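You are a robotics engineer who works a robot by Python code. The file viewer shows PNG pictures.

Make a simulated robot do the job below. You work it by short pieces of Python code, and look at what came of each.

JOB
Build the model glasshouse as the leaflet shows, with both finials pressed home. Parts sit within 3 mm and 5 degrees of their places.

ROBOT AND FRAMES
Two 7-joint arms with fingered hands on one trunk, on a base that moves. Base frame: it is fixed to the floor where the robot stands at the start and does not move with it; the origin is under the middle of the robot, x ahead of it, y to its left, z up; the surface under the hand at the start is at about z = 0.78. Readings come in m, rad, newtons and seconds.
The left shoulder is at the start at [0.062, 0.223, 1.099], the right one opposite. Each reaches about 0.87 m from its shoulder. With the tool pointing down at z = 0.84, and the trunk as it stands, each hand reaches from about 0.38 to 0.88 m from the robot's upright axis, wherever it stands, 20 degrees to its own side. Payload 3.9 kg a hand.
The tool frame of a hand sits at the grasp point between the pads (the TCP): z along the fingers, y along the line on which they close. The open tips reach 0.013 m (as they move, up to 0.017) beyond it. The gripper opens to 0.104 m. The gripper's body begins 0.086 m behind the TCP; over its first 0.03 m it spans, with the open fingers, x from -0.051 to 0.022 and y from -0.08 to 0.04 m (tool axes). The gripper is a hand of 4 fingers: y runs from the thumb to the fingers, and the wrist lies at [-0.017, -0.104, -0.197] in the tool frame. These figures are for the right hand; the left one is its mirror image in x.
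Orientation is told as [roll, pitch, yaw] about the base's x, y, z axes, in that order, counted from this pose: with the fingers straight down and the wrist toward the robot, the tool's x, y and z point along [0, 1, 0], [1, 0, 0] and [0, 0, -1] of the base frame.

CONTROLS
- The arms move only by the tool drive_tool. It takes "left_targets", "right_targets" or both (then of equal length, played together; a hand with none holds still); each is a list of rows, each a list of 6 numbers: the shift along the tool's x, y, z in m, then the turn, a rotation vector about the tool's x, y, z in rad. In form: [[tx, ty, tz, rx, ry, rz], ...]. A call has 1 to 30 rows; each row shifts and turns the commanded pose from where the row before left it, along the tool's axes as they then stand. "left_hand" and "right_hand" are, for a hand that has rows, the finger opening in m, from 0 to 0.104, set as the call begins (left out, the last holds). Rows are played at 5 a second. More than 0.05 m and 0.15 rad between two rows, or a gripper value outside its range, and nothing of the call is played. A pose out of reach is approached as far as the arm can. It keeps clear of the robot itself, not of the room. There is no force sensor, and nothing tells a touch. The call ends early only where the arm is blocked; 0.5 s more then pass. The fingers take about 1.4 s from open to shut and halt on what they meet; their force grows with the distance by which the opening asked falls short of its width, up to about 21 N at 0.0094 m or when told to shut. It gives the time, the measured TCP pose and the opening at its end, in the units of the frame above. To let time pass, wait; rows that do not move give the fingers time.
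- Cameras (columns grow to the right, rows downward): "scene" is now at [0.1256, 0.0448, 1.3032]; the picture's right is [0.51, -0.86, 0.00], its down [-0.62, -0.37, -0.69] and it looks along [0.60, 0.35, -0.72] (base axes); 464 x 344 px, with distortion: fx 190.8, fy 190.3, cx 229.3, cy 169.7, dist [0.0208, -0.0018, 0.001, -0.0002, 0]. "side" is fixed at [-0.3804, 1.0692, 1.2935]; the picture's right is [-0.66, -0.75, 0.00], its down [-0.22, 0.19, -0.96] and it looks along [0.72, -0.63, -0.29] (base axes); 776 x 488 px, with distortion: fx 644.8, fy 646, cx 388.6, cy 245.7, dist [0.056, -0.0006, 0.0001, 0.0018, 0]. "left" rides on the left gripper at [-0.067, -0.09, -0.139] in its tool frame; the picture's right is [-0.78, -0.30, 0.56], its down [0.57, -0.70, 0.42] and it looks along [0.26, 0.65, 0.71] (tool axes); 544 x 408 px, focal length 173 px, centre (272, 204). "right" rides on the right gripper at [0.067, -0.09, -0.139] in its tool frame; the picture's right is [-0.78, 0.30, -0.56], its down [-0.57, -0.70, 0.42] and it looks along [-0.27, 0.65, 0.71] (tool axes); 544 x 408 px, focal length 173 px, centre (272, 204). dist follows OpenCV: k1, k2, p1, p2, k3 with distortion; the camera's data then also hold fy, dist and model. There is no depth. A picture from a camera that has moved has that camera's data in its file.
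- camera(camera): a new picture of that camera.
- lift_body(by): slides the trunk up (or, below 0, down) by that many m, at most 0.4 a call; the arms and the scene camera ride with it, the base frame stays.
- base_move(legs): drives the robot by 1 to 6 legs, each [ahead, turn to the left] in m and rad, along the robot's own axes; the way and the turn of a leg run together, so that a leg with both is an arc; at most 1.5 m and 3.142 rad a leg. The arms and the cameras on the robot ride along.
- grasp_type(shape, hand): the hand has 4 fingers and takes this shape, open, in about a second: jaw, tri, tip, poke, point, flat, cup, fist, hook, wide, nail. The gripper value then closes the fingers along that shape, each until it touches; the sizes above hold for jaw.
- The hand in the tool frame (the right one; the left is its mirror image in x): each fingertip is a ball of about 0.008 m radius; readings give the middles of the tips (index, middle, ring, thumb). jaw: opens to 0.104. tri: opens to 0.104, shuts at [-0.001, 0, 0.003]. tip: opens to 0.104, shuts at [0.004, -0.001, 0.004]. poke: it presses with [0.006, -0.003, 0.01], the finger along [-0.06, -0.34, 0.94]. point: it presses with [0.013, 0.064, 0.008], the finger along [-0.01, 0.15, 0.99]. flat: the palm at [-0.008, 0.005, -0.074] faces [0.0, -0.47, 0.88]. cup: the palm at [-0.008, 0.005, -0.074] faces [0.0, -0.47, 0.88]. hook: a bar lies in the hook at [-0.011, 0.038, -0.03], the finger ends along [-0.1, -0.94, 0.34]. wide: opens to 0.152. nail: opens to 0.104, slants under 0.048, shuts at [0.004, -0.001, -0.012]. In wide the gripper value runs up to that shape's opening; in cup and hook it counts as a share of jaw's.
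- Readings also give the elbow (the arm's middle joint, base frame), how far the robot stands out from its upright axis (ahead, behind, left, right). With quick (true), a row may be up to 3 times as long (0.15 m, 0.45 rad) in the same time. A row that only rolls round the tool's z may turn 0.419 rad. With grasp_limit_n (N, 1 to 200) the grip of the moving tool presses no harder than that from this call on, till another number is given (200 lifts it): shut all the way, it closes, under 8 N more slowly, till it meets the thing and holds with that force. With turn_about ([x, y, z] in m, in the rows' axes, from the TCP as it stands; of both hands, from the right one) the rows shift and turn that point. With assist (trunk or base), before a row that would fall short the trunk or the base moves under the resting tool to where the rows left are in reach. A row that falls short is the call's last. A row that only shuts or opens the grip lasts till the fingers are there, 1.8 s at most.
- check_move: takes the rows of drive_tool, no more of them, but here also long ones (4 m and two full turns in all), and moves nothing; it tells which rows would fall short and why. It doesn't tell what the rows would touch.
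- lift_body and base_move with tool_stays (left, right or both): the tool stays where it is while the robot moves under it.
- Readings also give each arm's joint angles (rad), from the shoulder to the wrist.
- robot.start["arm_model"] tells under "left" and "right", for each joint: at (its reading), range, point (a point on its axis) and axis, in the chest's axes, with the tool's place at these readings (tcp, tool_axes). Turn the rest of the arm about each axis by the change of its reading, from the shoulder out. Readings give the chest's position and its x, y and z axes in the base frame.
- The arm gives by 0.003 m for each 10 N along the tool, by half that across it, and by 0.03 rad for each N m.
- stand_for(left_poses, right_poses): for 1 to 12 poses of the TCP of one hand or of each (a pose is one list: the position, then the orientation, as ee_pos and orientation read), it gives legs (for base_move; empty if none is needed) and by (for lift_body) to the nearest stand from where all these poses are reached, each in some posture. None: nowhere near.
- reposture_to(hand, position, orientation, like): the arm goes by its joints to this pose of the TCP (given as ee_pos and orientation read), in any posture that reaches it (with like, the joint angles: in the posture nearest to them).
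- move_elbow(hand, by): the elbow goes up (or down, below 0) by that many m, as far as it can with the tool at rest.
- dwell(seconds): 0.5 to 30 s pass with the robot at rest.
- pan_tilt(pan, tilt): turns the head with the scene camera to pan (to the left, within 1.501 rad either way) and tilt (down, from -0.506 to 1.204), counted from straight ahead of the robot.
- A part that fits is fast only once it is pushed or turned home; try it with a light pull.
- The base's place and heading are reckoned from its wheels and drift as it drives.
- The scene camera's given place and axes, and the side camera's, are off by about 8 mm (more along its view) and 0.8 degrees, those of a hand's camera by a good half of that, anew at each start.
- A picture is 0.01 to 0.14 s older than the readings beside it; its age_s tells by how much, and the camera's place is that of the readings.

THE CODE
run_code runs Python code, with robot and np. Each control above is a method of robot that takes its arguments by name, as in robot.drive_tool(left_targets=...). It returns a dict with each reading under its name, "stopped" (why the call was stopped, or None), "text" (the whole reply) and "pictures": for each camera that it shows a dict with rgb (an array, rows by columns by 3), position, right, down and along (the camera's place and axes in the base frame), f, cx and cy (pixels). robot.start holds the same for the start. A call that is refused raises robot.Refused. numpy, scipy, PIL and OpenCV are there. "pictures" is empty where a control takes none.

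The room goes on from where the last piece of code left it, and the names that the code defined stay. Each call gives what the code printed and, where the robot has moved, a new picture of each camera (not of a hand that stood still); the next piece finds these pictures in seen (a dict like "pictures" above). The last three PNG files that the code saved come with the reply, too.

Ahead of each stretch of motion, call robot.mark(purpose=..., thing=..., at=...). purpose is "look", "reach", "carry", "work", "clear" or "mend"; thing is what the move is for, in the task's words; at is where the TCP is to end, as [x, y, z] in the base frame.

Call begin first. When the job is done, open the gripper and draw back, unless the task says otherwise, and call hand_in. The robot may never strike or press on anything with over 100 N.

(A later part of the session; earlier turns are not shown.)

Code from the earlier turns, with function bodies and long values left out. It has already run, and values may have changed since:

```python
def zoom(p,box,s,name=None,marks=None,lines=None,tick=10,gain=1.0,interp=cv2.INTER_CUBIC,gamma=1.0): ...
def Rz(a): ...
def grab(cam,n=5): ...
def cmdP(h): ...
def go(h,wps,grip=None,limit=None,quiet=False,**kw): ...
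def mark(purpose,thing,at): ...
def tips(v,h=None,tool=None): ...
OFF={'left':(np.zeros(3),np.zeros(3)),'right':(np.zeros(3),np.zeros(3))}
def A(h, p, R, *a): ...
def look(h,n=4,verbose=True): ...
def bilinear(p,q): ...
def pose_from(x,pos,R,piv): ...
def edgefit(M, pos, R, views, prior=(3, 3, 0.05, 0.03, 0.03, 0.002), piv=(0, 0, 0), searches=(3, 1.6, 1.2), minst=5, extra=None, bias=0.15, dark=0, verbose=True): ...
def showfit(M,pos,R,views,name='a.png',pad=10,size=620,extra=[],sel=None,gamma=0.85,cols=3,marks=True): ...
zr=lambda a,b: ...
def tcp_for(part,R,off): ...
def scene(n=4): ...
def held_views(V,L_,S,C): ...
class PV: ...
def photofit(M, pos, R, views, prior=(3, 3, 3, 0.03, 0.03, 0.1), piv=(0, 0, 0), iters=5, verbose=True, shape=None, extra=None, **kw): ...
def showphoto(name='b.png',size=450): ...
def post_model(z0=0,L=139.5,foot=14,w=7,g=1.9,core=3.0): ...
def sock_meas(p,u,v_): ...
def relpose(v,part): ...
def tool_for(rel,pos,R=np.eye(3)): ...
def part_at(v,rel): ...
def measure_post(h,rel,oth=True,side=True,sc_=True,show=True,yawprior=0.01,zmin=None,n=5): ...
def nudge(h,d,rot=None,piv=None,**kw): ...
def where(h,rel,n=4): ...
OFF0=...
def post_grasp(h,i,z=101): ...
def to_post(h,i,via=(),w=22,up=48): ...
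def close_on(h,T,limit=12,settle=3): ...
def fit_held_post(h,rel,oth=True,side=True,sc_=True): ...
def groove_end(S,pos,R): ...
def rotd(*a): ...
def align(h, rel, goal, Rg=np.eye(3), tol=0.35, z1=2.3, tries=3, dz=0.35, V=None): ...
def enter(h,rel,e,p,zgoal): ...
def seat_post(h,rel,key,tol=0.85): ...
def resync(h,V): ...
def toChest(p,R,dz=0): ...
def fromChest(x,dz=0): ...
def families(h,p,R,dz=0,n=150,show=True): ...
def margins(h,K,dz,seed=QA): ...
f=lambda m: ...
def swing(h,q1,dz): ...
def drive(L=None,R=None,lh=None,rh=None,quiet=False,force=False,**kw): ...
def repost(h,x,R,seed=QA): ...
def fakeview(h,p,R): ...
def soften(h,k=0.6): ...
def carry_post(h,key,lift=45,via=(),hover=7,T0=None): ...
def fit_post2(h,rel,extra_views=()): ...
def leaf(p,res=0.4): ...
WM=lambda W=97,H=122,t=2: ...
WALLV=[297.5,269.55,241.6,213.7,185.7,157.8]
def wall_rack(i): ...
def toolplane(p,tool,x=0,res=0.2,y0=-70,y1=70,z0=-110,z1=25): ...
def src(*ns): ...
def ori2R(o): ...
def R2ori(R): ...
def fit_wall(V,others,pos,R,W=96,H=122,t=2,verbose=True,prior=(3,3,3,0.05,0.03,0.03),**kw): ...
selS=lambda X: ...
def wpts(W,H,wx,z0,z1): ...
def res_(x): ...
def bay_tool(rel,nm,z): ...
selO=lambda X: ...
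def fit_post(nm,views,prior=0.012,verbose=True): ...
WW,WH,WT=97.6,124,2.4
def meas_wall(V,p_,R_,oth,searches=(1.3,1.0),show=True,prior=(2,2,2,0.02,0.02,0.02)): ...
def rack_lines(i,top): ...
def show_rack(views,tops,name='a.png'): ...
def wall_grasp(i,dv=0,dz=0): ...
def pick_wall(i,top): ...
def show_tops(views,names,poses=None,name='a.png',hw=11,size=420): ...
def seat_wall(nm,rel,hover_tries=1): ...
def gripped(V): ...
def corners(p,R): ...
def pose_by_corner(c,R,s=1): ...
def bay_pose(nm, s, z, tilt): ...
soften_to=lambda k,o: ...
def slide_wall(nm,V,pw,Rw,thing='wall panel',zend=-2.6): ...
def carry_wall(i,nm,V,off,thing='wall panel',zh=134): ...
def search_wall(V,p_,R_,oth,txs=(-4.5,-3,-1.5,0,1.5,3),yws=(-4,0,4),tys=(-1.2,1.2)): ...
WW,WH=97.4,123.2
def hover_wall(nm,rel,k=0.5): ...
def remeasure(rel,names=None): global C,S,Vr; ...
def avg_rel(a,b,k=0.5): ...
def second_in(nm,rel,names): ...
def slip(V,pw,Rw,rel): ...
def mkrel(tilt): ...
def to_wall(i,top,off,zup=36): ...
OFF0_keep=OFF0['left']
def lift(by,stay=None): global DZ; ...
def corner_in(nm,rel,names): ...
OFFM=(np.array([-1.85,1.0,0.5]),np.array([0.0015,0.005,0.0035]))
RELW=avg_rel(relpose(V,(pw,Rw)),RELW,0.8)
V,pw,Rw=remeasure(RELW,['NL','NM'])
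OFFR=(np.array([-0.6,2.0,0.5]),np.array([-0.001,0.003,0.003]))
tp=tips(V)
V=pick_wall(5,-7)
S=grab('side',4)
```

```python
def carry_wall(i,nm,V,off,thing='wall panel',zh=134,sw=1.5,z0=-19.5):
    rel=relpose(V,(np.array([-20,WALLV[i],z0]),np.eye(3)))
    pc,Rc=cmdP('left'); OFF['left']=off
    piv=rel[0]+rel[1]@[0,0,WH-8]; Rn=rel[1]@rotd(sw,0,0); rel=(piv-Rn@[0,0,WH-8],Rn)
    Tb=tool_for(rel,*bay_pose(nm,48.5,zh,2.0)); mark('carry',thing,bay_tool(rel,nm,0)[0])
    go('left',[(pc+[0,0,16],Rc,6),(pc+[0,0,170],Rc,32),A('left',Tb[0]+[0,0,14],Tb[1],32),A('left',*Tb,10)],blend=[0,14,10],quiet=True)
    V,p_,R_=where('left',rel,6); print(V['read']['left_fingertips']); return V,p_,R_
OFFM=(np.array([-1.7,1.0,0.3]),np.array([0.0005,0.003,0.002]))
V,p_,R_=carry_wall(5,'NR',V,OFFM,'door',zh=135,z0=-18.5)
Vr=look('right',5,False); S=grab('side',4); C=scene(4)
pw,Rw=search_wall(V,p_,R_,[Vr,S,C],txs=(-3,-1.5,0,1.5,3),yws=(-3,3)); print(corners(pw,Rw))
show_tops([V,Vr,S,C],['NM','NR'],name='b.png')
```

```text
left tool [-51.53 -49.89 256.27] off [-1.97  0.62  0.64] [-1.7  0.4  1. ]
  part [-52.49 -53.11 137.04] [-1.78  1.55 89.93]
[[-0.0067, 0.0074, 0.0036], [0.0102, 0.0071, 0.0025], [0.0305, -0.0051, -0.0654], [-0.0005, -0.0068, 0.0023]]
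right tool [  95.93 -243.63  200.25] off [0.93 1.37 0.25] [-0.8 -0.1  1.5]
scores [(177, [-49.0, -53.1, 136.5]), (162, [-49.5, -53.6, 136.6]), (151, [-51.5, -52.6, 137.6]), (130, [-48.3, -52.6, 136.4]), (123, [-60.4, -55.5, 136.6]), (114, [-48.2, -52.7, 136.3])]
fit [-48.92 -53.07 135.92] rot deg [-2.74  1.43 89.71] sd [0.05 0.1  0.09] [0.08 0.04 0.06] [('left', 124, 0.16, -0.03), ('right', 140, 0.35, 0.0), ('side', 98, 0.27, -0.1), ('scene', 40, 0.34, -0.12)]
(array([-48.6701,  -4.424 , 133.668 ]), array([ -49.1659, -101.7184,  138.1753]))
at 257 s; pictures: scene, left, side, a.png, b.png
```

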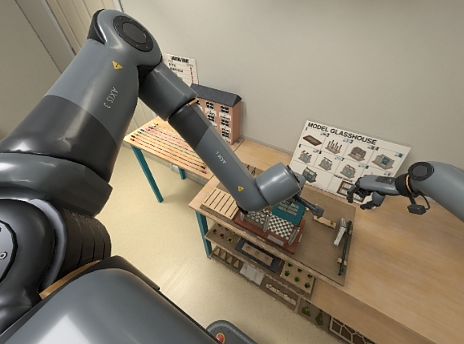

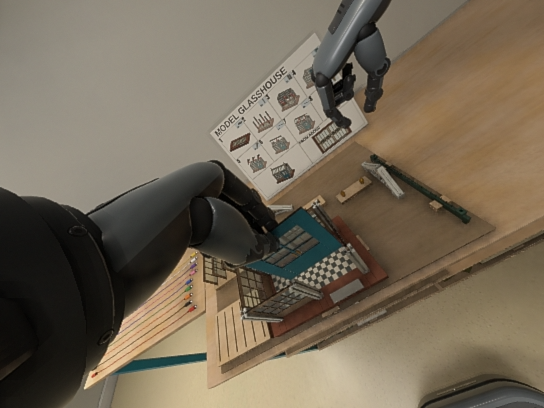

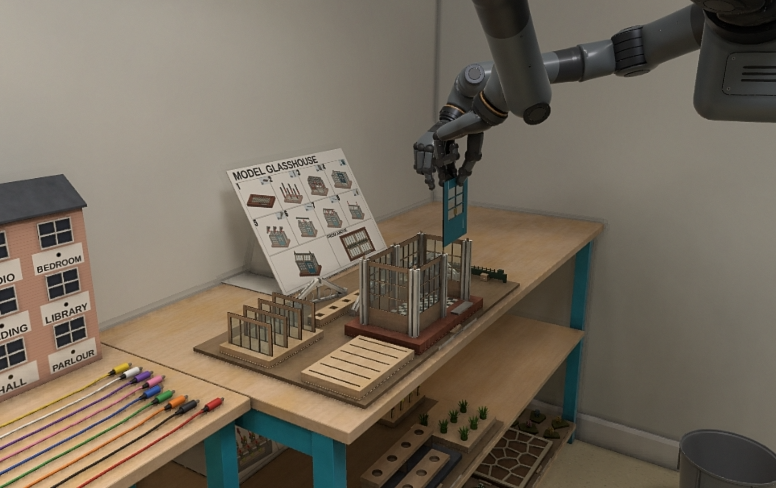

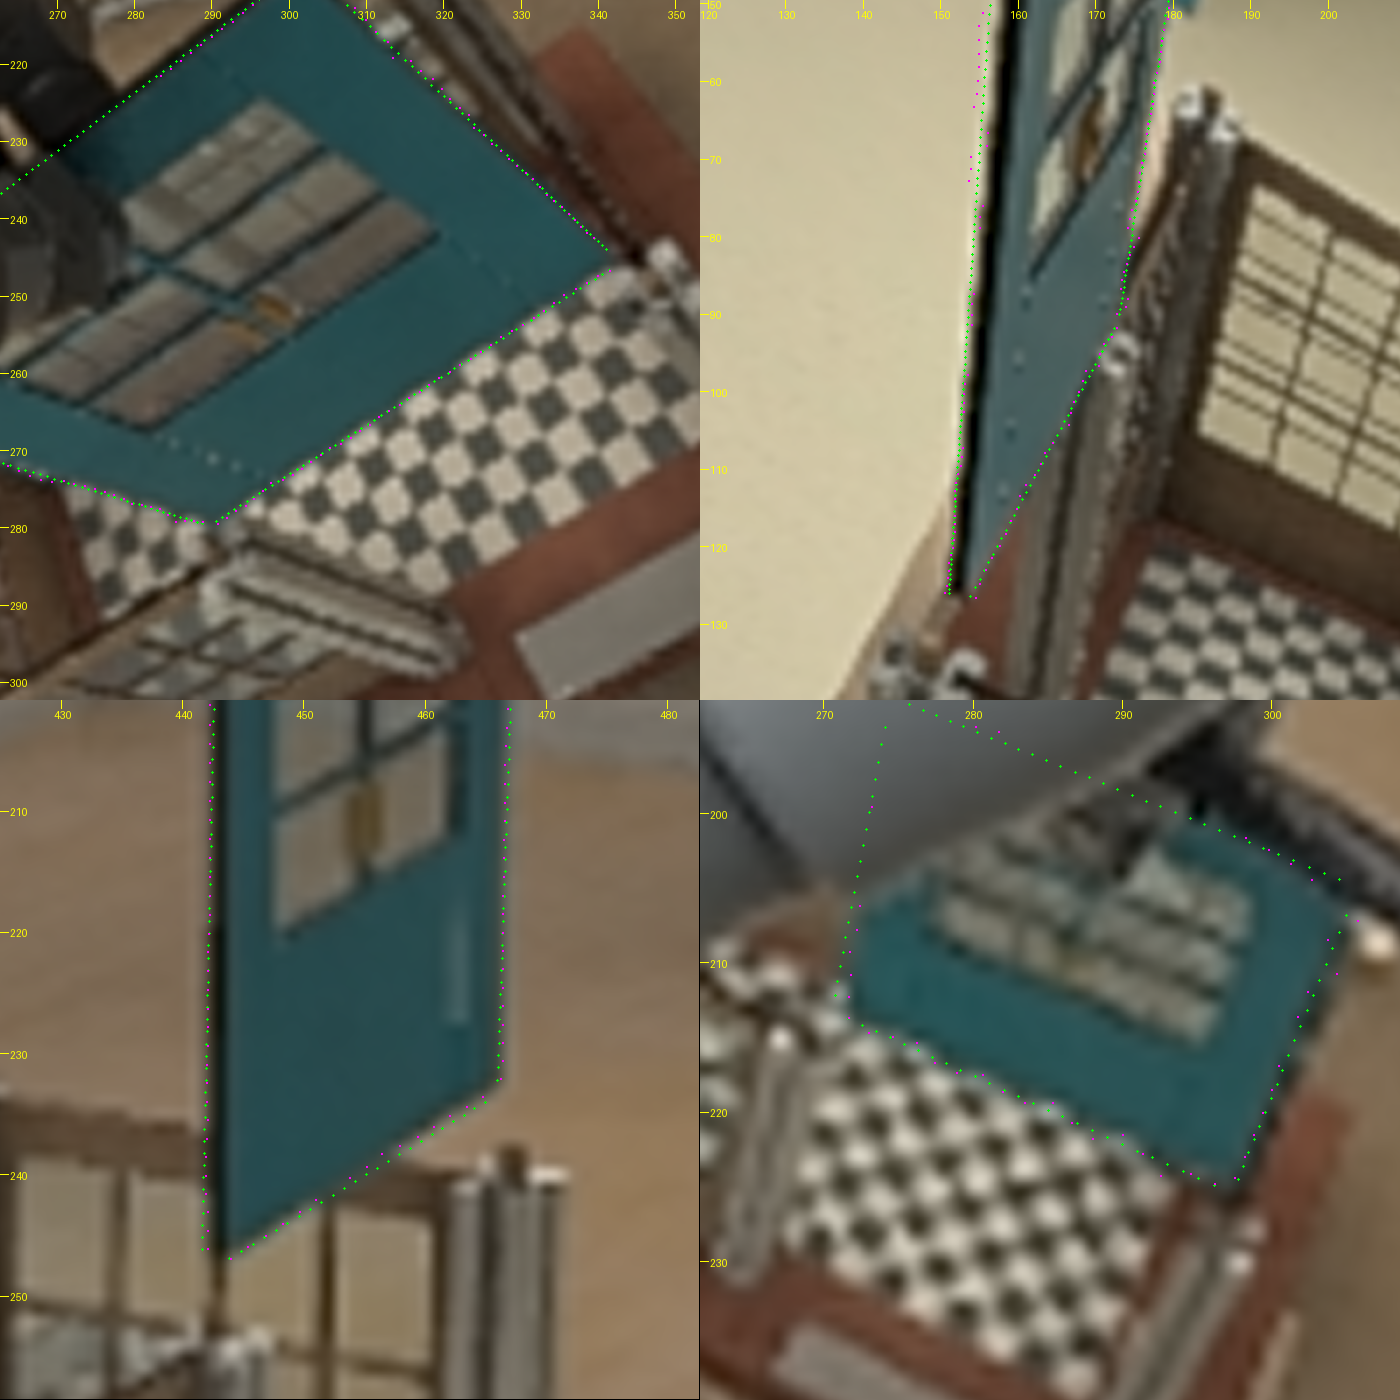

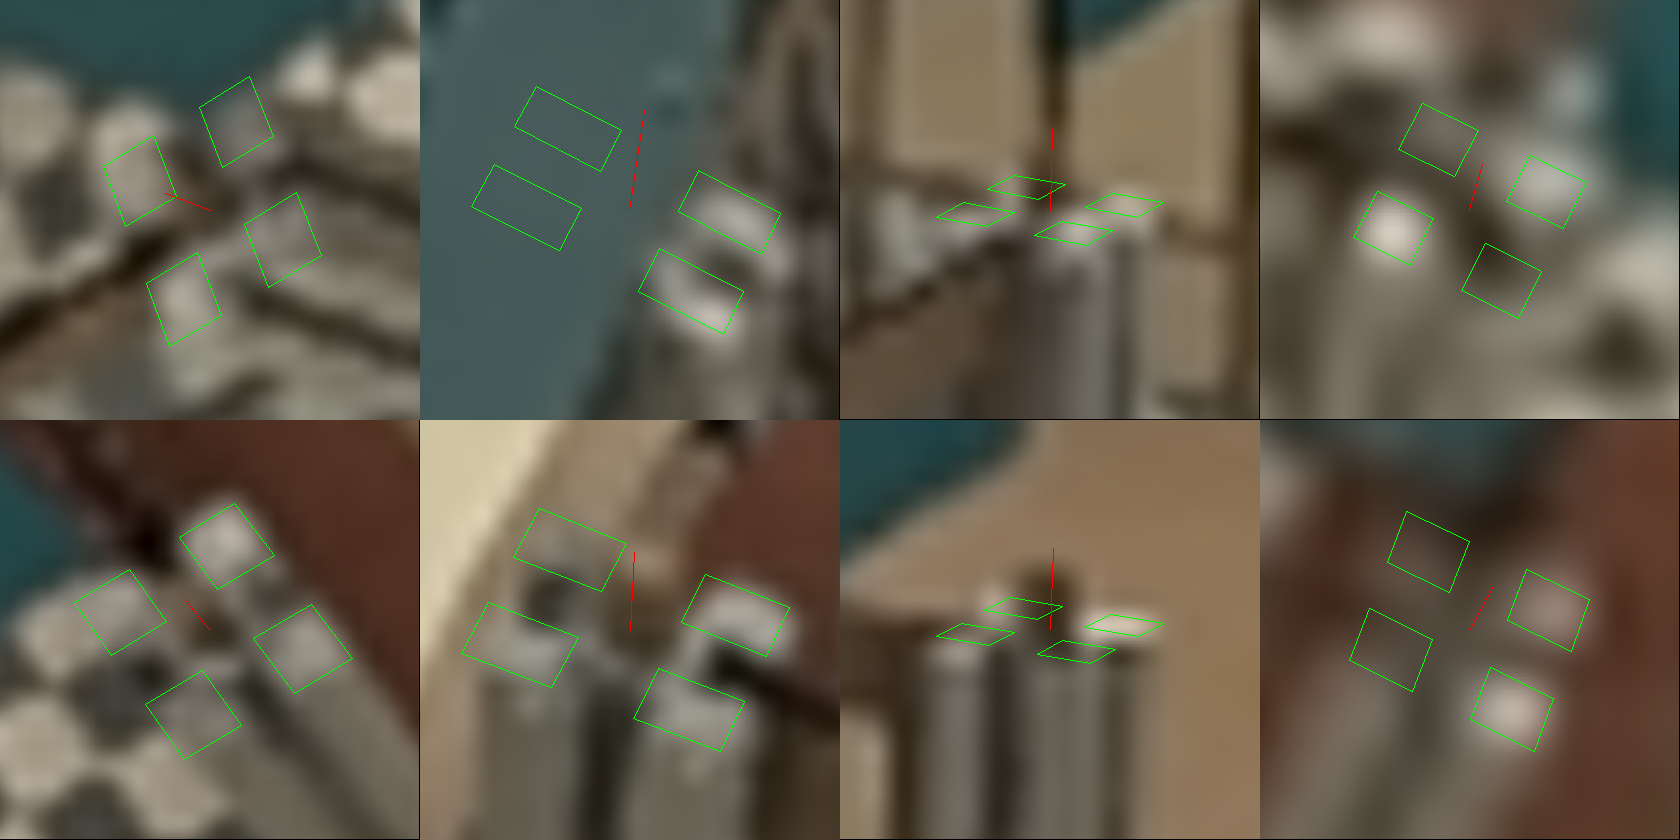

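```python
res=[]
for d_,rt in(((0,0,0),(0,0,0)),((-0.7,0,1.5),(0.5,0,0)),((-0.7,-1,1.5),(0.8,0,0.5)),((-1,-1,2),(0.8,0,-0.5)),((0,-1.5,1.5),(0.5,0.5,0))):
    p2_,R2_=meas_wall(V,pw+d_,Rw@rotd(*rt),[Vr,S,C],show=False,searches=(1.5,1.0)); p2_,R2_=meas_wall(V,p2_,R2_,[Vr,S,C],show=False,searches=(1.2,1.0)); res.append((p2_,R2_)); print('   ',np.round(corners(p2_,R2_),1).tolist())
showfit(WM(WW,WH,WT),*res[2],[V,Vr,S,C],'a.png',size=800,cols=2)
```

```text
fit [-49.24 -53.33 136.93] rot deg [-2.62  2.24 90.04] sd [0.04 0.11 0.09] [0.1  0.03 0.06] [('left', 123, 0.16, 0.02), ('right', 134, 0.16, 0.12), ('side', 99, 0.07, 0.04), ('scene', 40, 0.32, -0.15)]
fit [-49.25 -53.34 136.95] rot deg [-2.64  2.27 90.01] sd [0.04 0.11 0.09] [0.1  0.04 0.06] [('left', 126, 0.14, 0.02), ('right', 132, 0.14, 0.09), ('side', 99, 0.07, 0.03), ('scene', 40, 0.28, -0.16)]
    [[-49.3, -4.7, 134.3], [-49.2, -102.0, 139.6]]
fit [-49.24 -53.3  136.97] rot deg [-2.59  2.22 90.02] sd [0.04 0.11 0.09] [0.09 0.03 0.06] [('left', 125, 0.14, 0.03), ('right', 133, 0.15, 0.1), ('side', 98, 0.07, 0.04), ('scene', 41, 0.34, -0.14)]
fit [-49.25 -53.32 136.95] rot deg [-2.62  2.25 90.01] sd [0.04 0.11 0.09] [0.1  0.04 0.06] [('left', 126, 0.15, 0.02), ('right', 133, 0.15, 0.09), ('side', 98, 0.06, 0.03), ('scene', 40, 0.28, -0.16)]
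    [[-49.3, -4.7, 134.3], [-49.2, -102.0, 139.6]]
fit [-49.25 -53.34 136.97] rot deg [-2.56  2.21 90.02] sd [0.04 0.11 0.09] [0.09 0.04 0.06] [('left', 127, 0.18, 0.02), ('right', 134, 0.15, 0.1), ('side', 98, 0.07, 0.04), ('scene', 41, 0.32, -0.14)]
fit [-49.25 -53.33 136.95] rot deg [-2.62  2.25 90.02] sd [0.04 0.11 0.09] [0.1  0.04 0.06] [('left', 126, 0.15, 0.02), ('right', 134, 0.15, 0.1), ('side', 98, 0.07, 0.04), ('scene', 40, 0.28, -0.16)]
    [[-49.3, -4.7, 134.3], [-49.2, -102.0, 139.6]]
fit [-49.26 -53.28 136.97] rot deg [-2.47  2.16 90.02] sd [0.04 0.1  0.09] [0.09 0.04 0.06] [('left', 125, 0.17, 0.01), ('right', 130, 0.14, 0.11), ('side', 98, 0.08, 0.04), ('scene', 41, 0.35, -0.13)]
fit [-49.25 -53.33 136.95] rot deg [-2.62  2.25 90.02] sd [0.04 0.11 0.09] [0.1  0.04 0.06] [('left', 126, 0.15, 0.02), ('right', 132, 0.15, 0.1), ('side', 98, 0.07, 0.04), ('scene', 40, 0.28, -0.16)]
    [[-49.3, -4.7, 134.3], [-49.2, -102.0, 139.6]]
fit [-49.25 -53.35 136.97] rot deg [-2.54  2.21 90.01] sd [0.04 0.1  0.09] [0.09 0.04 0.06] [('left', 126, 0.18, 0.01), ('right', 134, 0.14, 0.09), ('side', 99, 0.08, 0.03), ('scene', 41, 0.32, -0.14)]
fit [-49.25 -53.33 136.95] rot deg [-2.63  2.26 90.01] sd [0.04 0.11 0.09] [0.1  0.04 0.06] [('left', 126, 0.14, 0.02), ('right', 132, 0.15, 0.09), ('side', 99, 0.07, 0.03), ('scene', 40, 0.28, -0.16)]
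    [[-49.3, -4.7, 134.3], [-49.2, -102.0, 139.6]]
at 257 s; pictures: a.png
```

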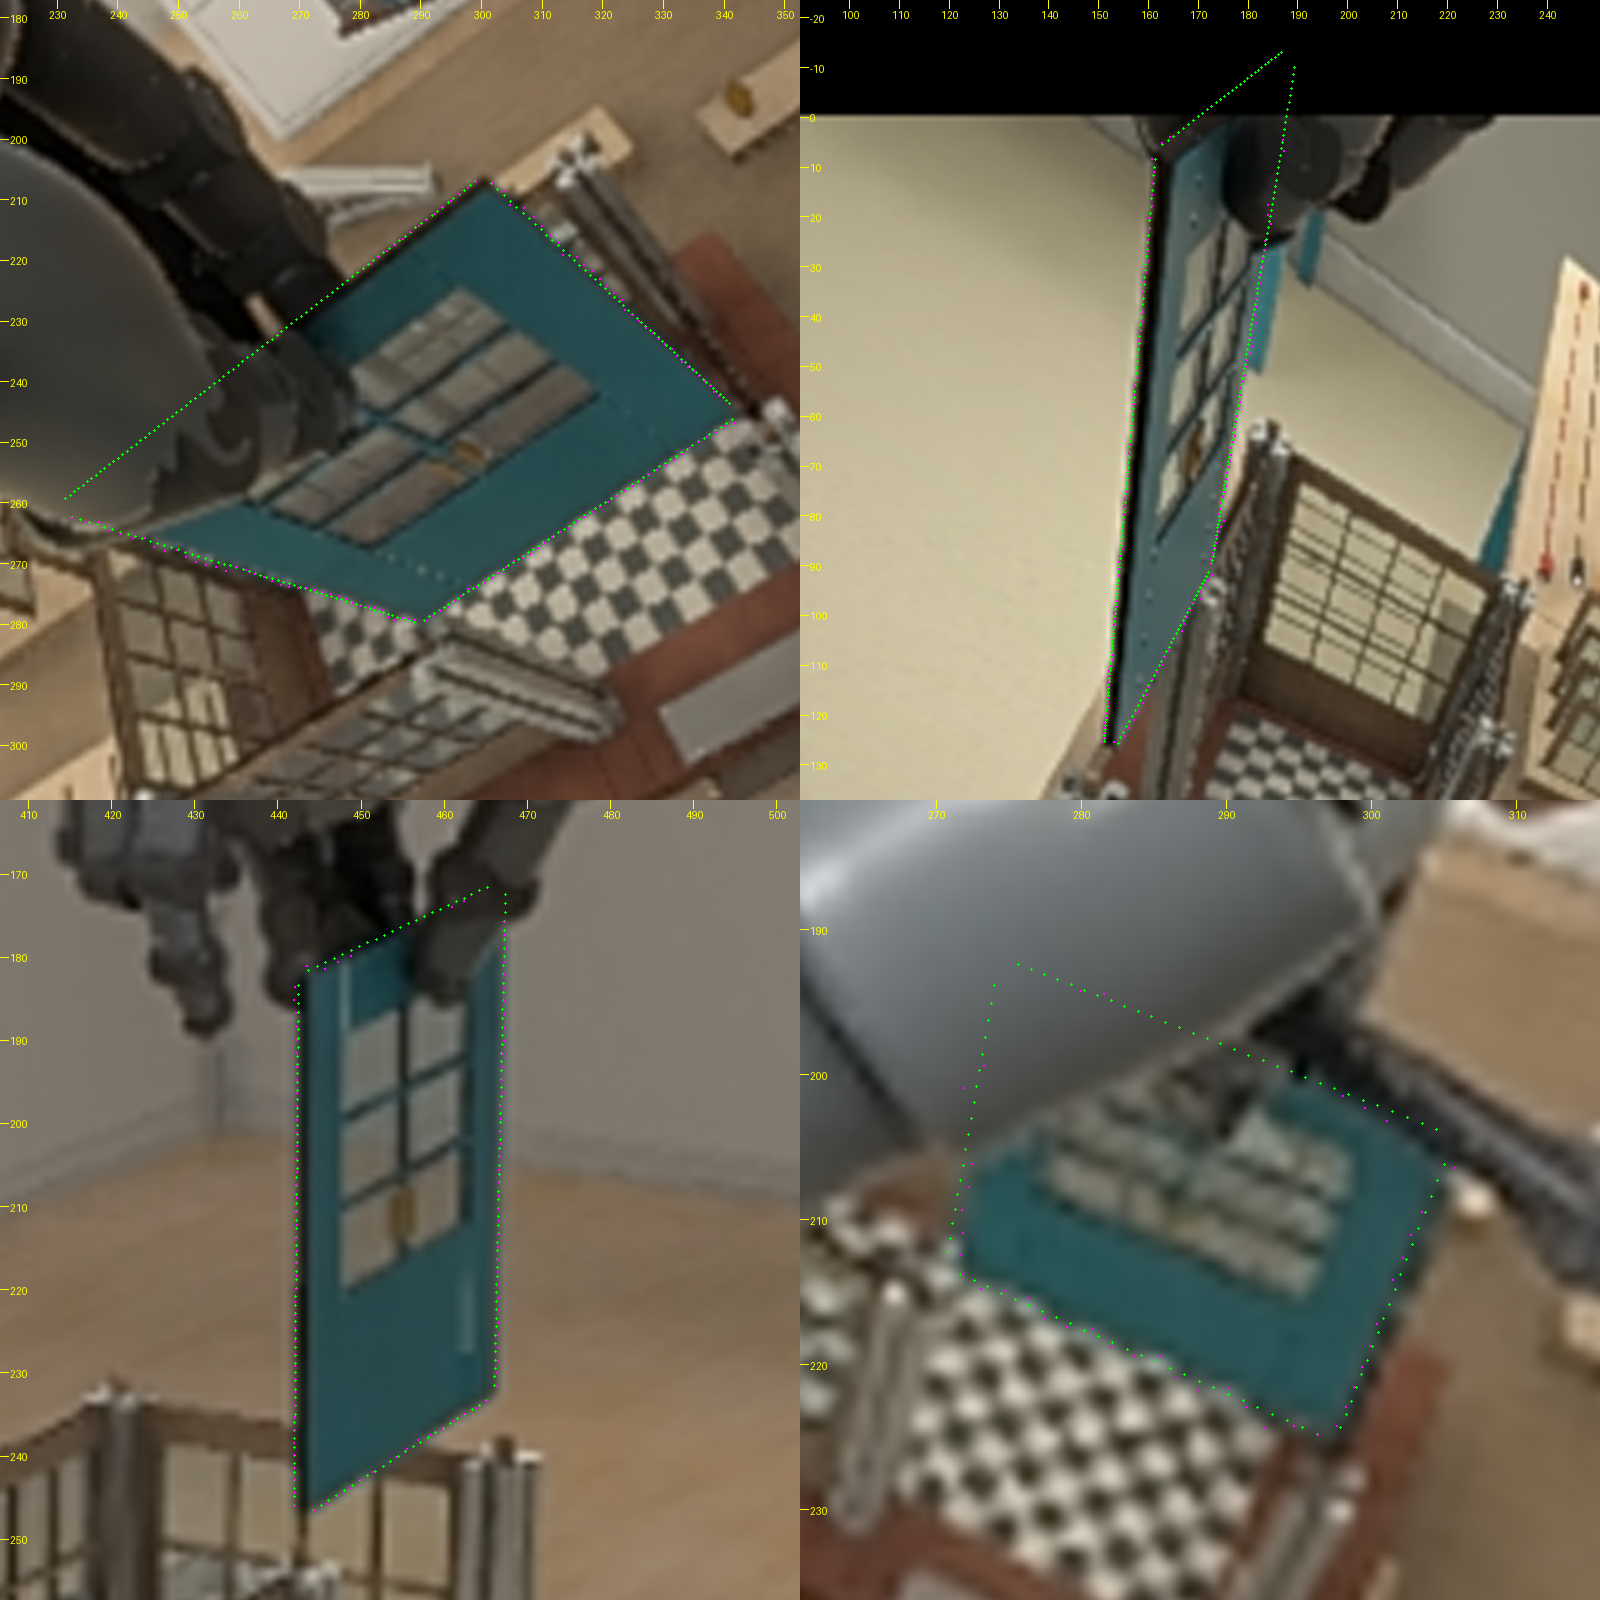

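```python
pw,Rw=res[2]; RELW=relpose(V,(pw,Rw)); print(RELW[0])
OFFM=(np.array([-1.9,0.8,0.5]),np.array([-0.0005,0.002,0.002])); OFF['left']=OFFM
def corner_in(nm,rel,names):
    go('left',[A('left',*tool_for(rel,*bay_pose(nm,48.1,132,2.0)),4),A('left',*tool_for(rel,*bay_pose(nm,48.1,125,2.0)),3),A('left',*tool_for(rel,*bay_pose(nm,48.1,120.0,2.0)),2)],acc=3,blend=0.5,quiet=True)
    return remeasure(rel,names)
V,pw,Rw=corner_in('NR',RELW,['NM','NR']); d_=slip(V,pw,Rw,RELW)
```

```text
[  0.1371  -6.5594 119.2141]
left tool [-54.44 -51.33 240.88] off [-2.03  1.21  0.31] [ 3.6 -0.4  2. ]
  part [-52.36 -51.98 121.51] [-1.5   1.28 89.99]
right tool [  95.86 -243.98  199.96] off [ 0.86  1.02 -0.04] [ 0.3 -0.9  1.6]
fit [-52.1  -52.42 121.59] rot deg [-1.66  1.4  90.01] sd [0.04 0.08 0.08] [0.08 0.04 0.06] [('left', 116, 0.13, 0.2), ('right', 104, 0.14, 0.03), ('side', 90, 0.13, -0.01), ('scene', 36, 0.11, -0.04)]
corners [[-52.11, -3.75, 119.93], [-52.09, -101.1, 123.24]]
slip [-0.43  0.28 -0.06]
at 259 s; pictures: scene, left, side, a.png, b.png
```

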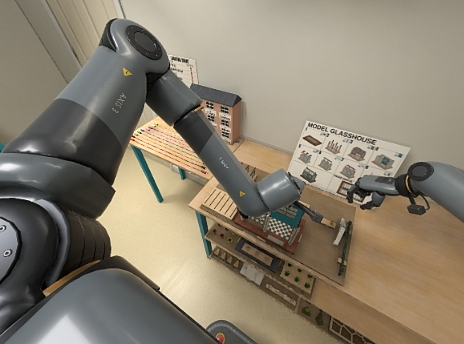

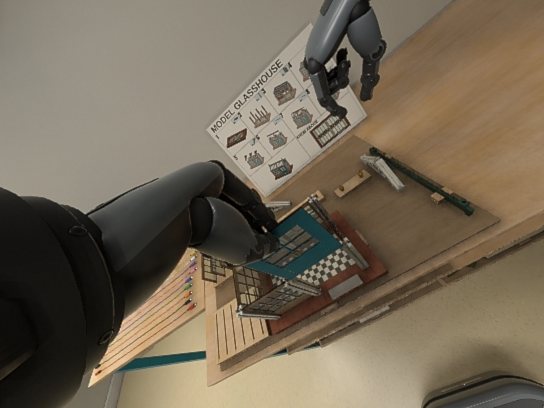

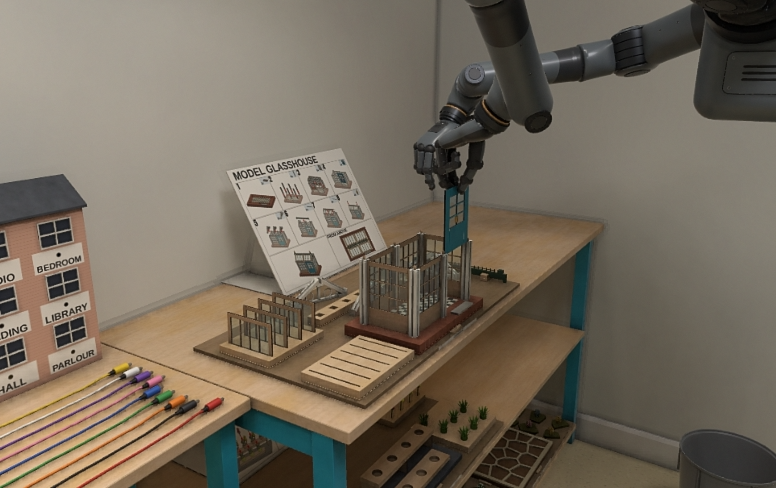

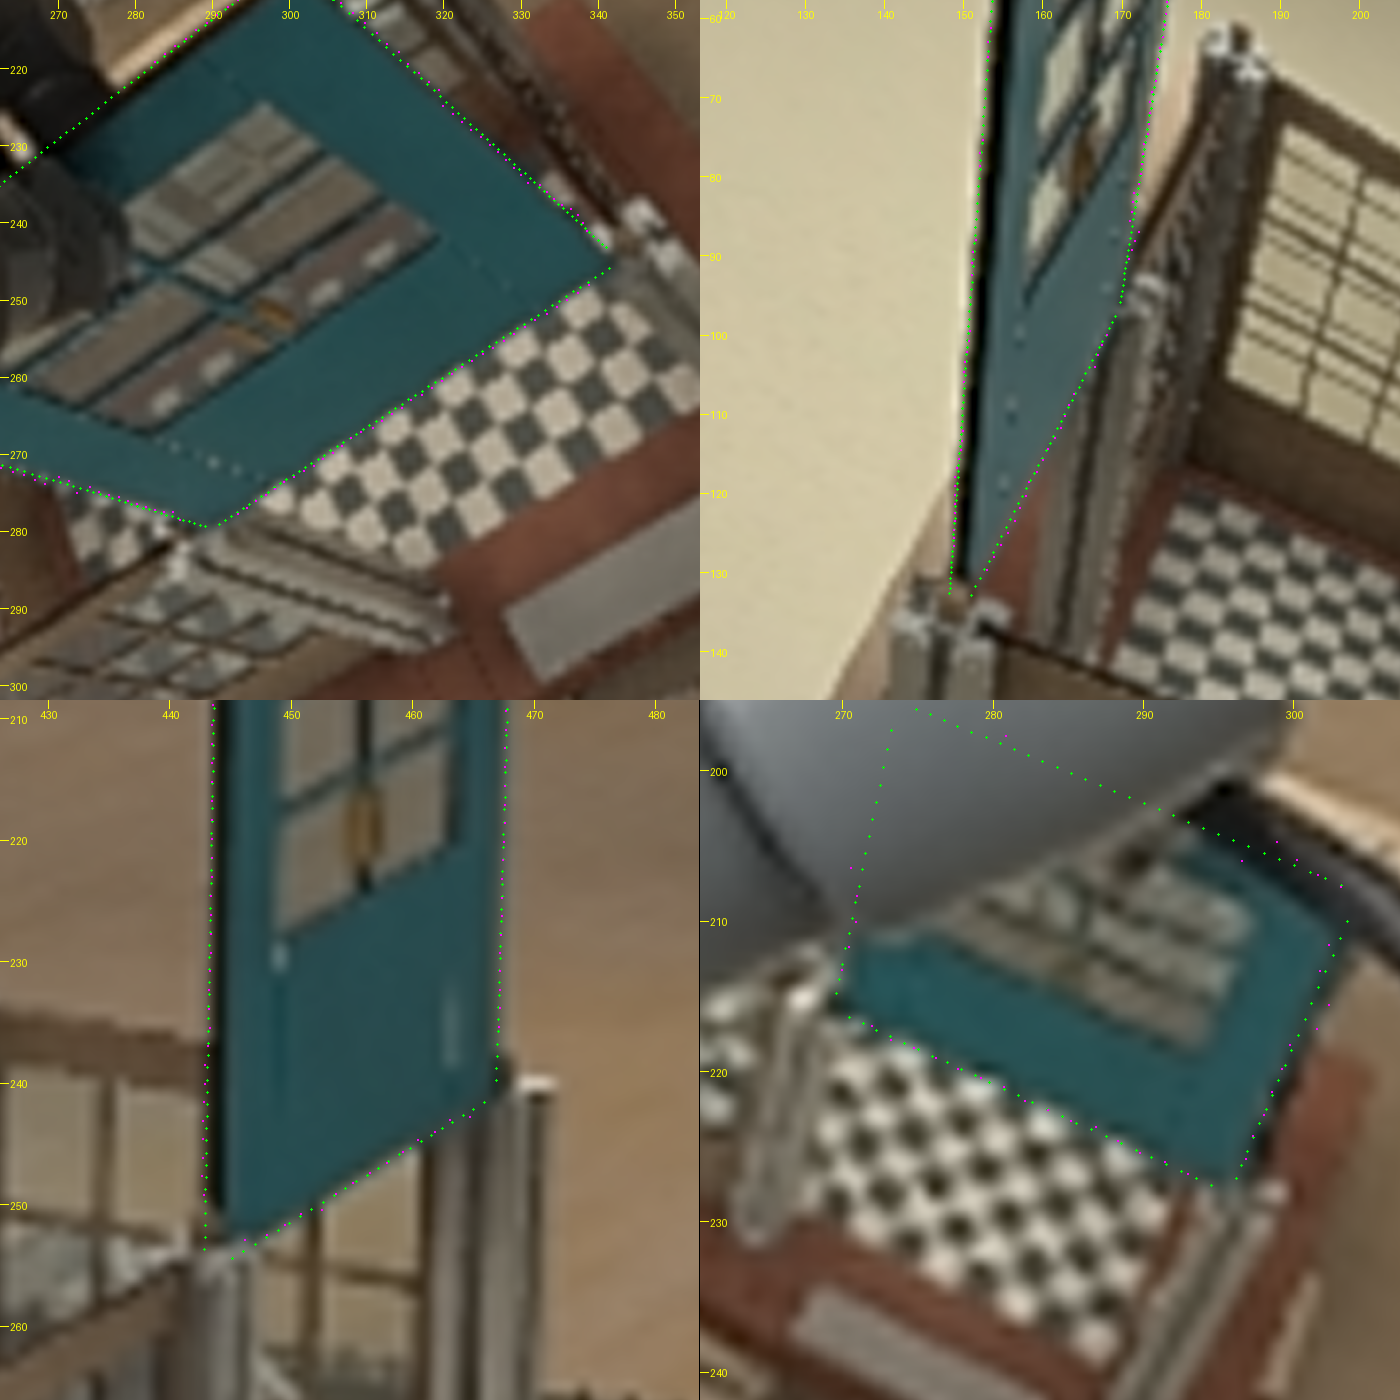

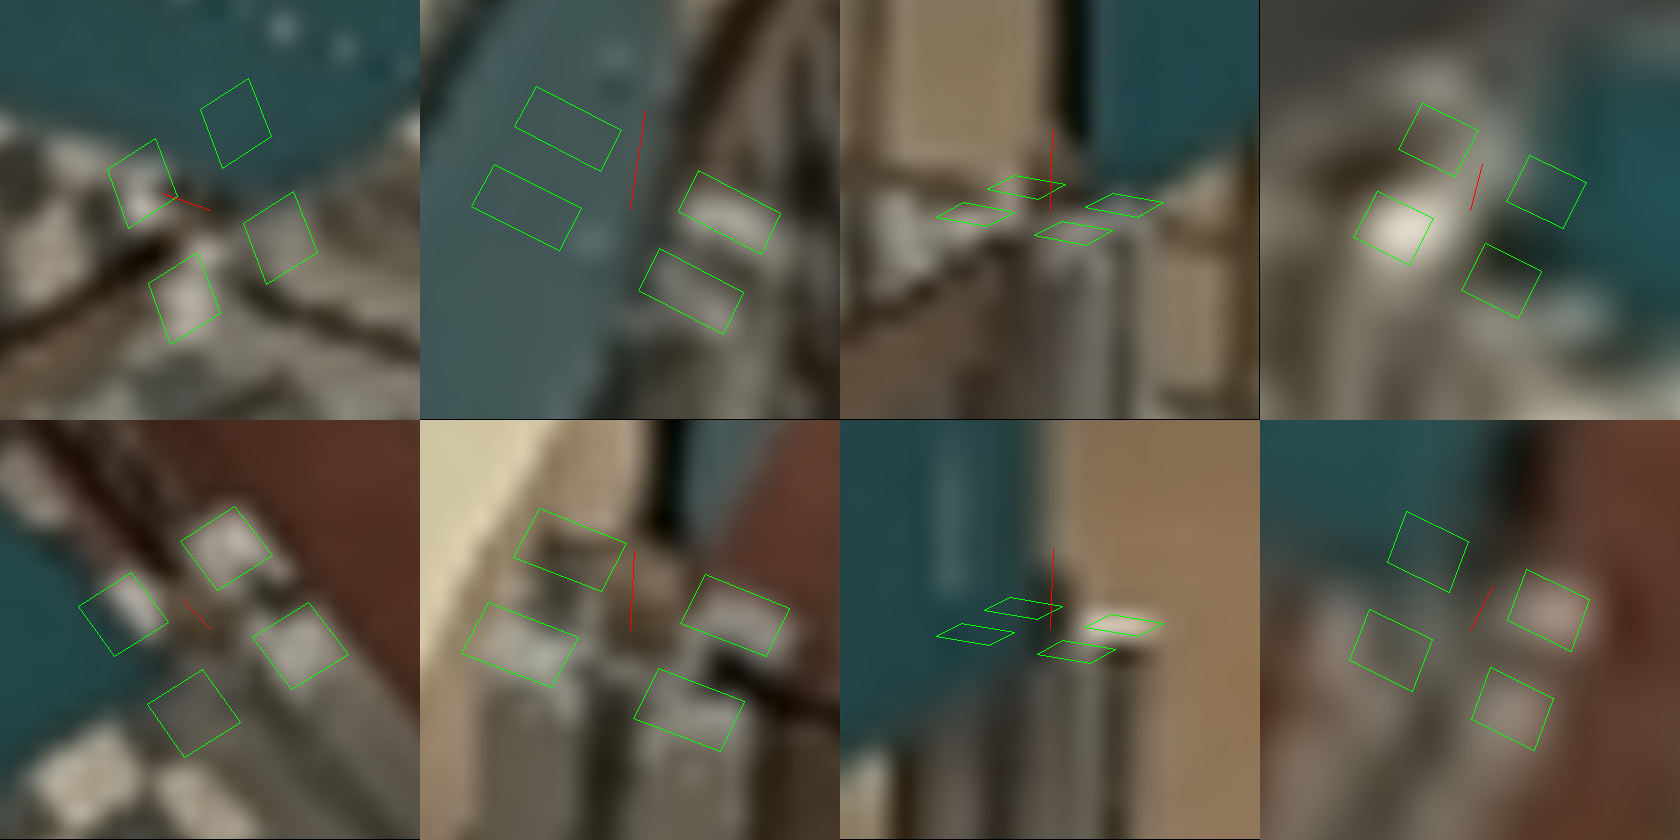

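```python
RELW=avg_rel(relpose(V,(pw,Rw)),RELW,0.7); soften_to(0.4,OFFM)
go('left',[A('left',*tool_for(RELW,*bay_pose('NR',49.4,119.8,1.7))),A('left',*tool_for(RELW,*bay_pose('NR',49.2,118.0,0.3))),A('left',*tool_for(RELW,*bay_pose('NR',48.7,111.5,0.0)))],vmax=1.8,acc=3,blend=0.5,quiet=True)
V,pw,Rw=remeasure(RELW,['NM','NR']); d_=slip(V,pw,Rw,RELW)
```

```text
left tool [-54.4  -55.28 231.33] off [-1.9   0.96  0.96] [-4.2  4.3  1.9]
  part [-52.86 -52.94 112.02] [-0.09  0.39 89.99]
right tool [  95.83 -243.96  199.94] off [ 0.83  1.04 -0.06] [ 0.2 -0.7  1.4]
fit [-52.43 -53.01 111.44] rot deg [-0.17  0.12 90.02] sd [0.04 0.08 0.08] [0.08 0.04 0.05] [('left', 102, 0.18, 0.1), ('right', 94, 0.11, 0.03), ('side', 84, 0.18, 0.01), ('scene', 28, 0.27, 0.05)]
corners [[-52.45, -4.31, 111.28], [-52.42, -101.71, 111.6]]
slip [-0.06  0.4   0.6 ]
at 261 s; pictures: scene, left, side, a.png, b.png
```

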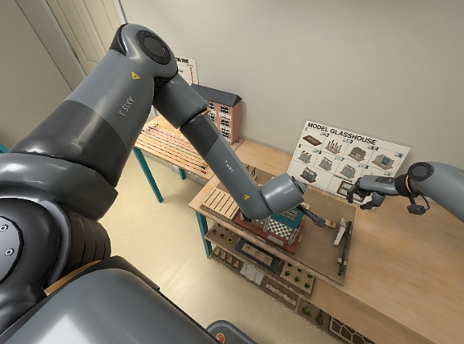

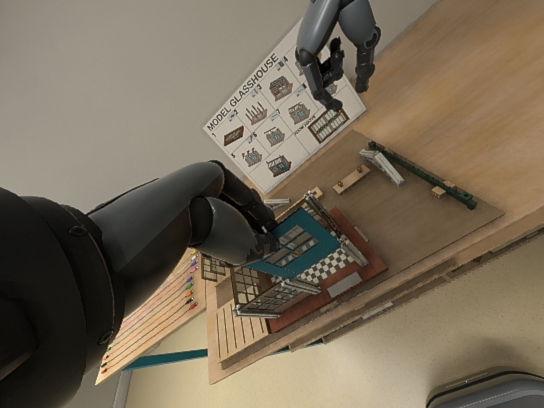

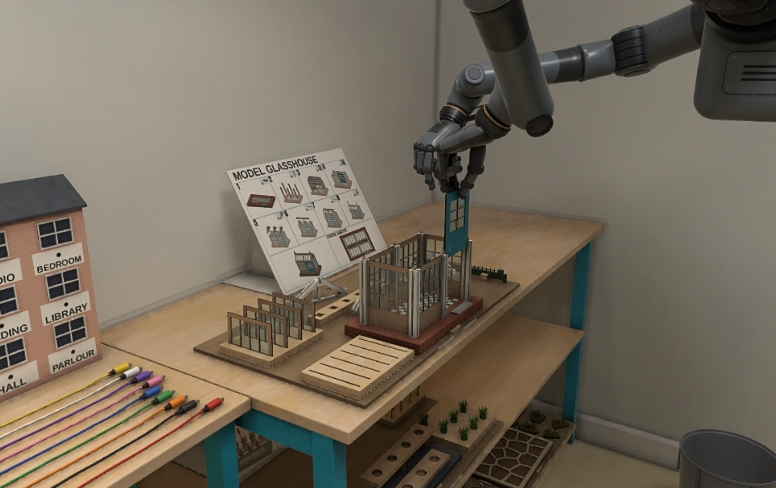

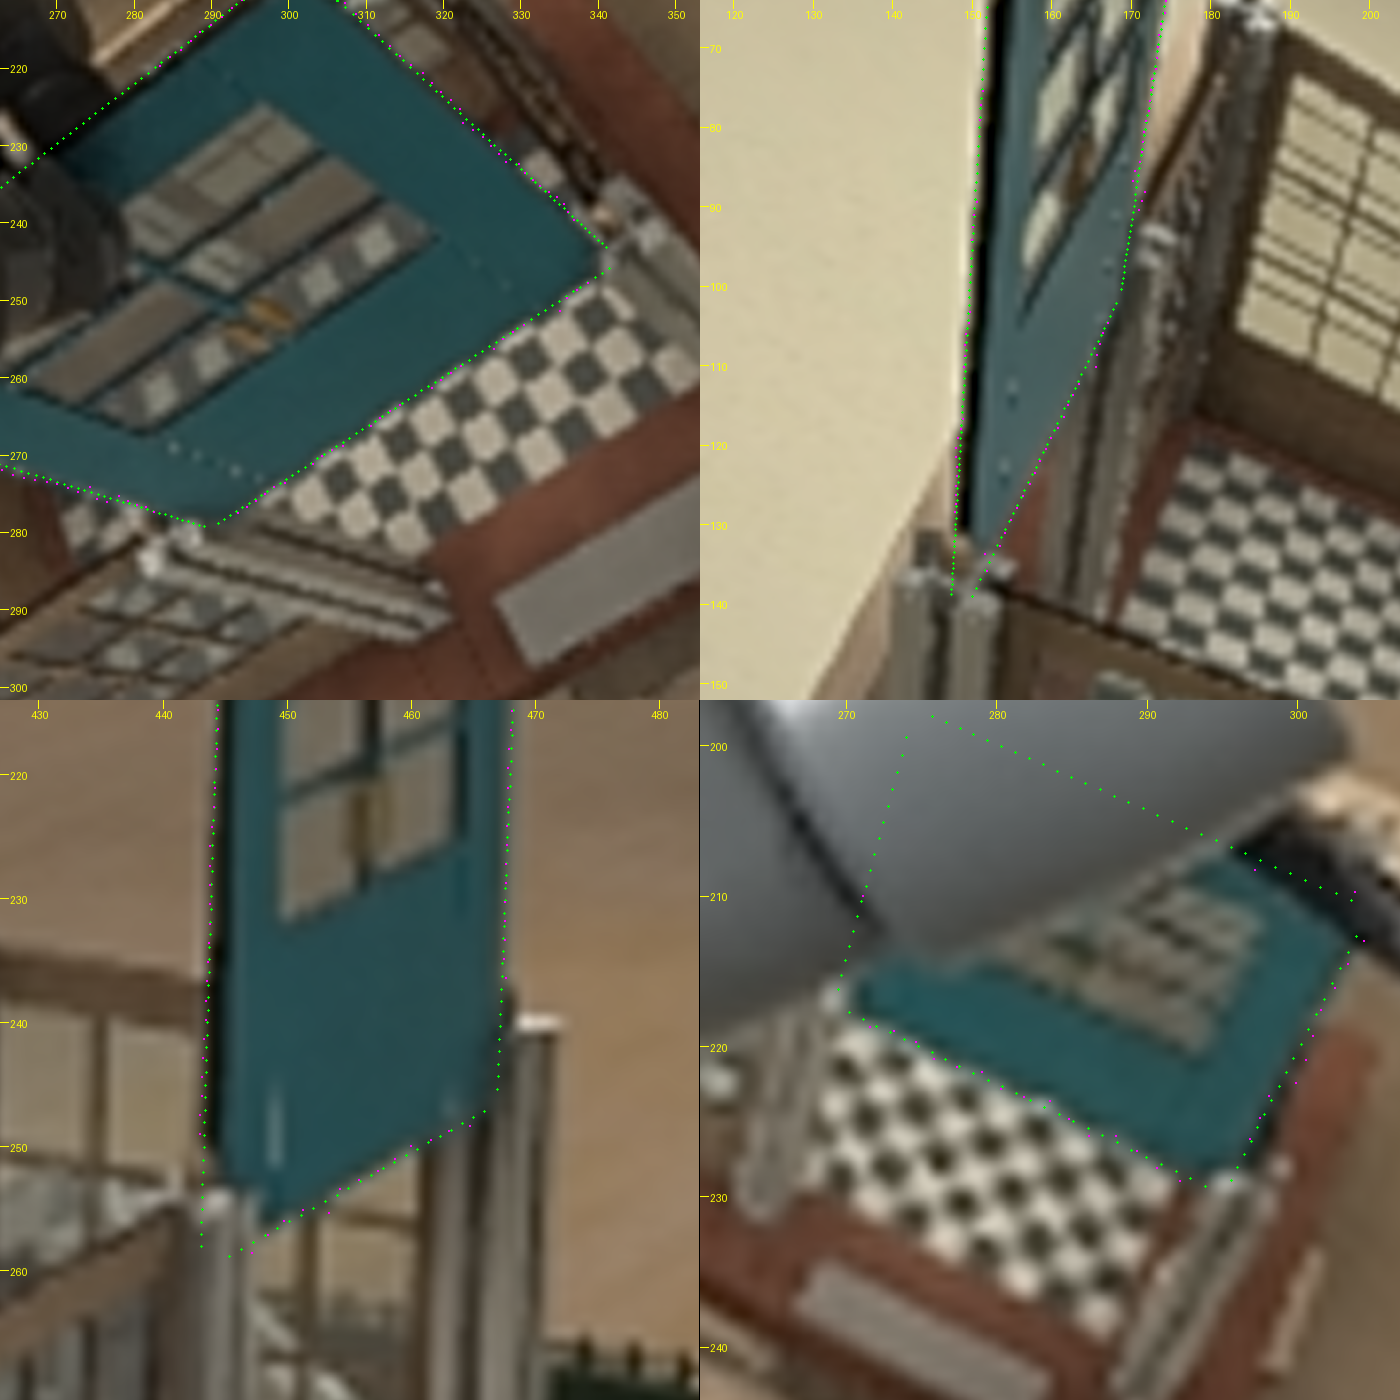

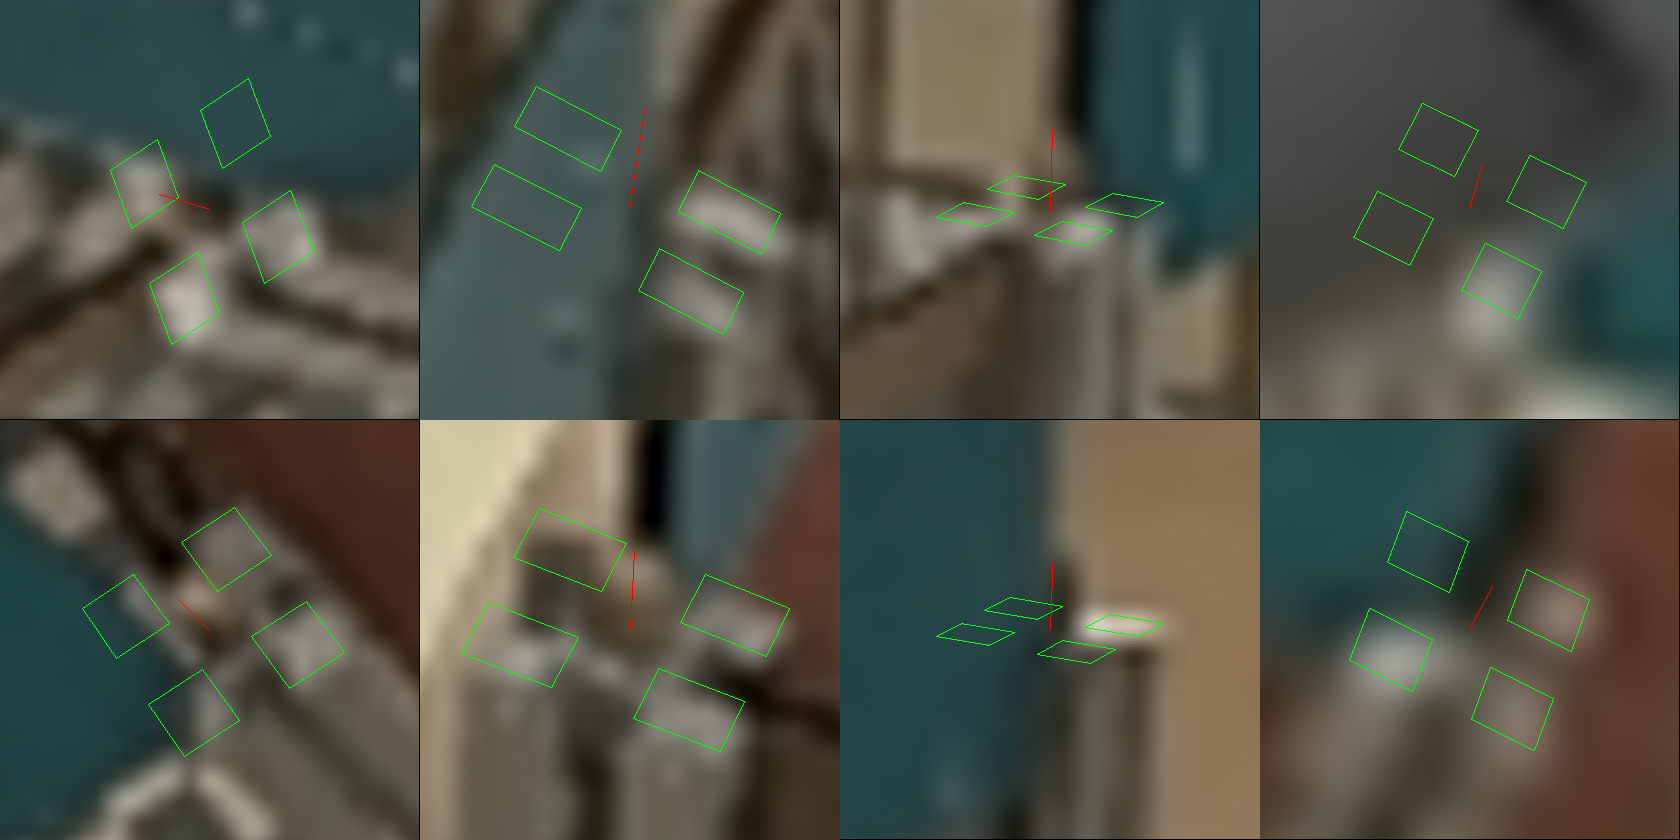

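```python
V,p_,R_=slide_wall('NR',V,pw,Rw,'door',zend=-2.0)
VDOOR=V; Vr=look('right',8,False); VR7=Vr; S=grab('side',8); SD7=S; C=scene(8); SC7=C
zoom(V,(0,0,544,408),2.6,'a.png',gamma=0.8,tick=50); zoom(Vr,(70,30,330,330),4,'c.png',gamma=0.85)
```

```text
left tool [-53.91 -55.27 118.52] off [-1.39  0.58  1.38] [-6.1  0.3  2.3]
  part [-51.66 -53.04  -1.35] [-0.3   0.03 90.02]
[[-0.0075, 0.0073, 0.0037], [0.0102, 0.0071, 0.0025], [0.0301, -0.0041, -0.065], [-0.0003, -0.0074, 0.0025]]
right tool [  95.57 -243.88  200.3 ] off [0.57 1.12 0.3 ] [ 0.  -1.2  1.4]
at 264 s; pictures: scene, left, side, b.png, a.png, c.png
```

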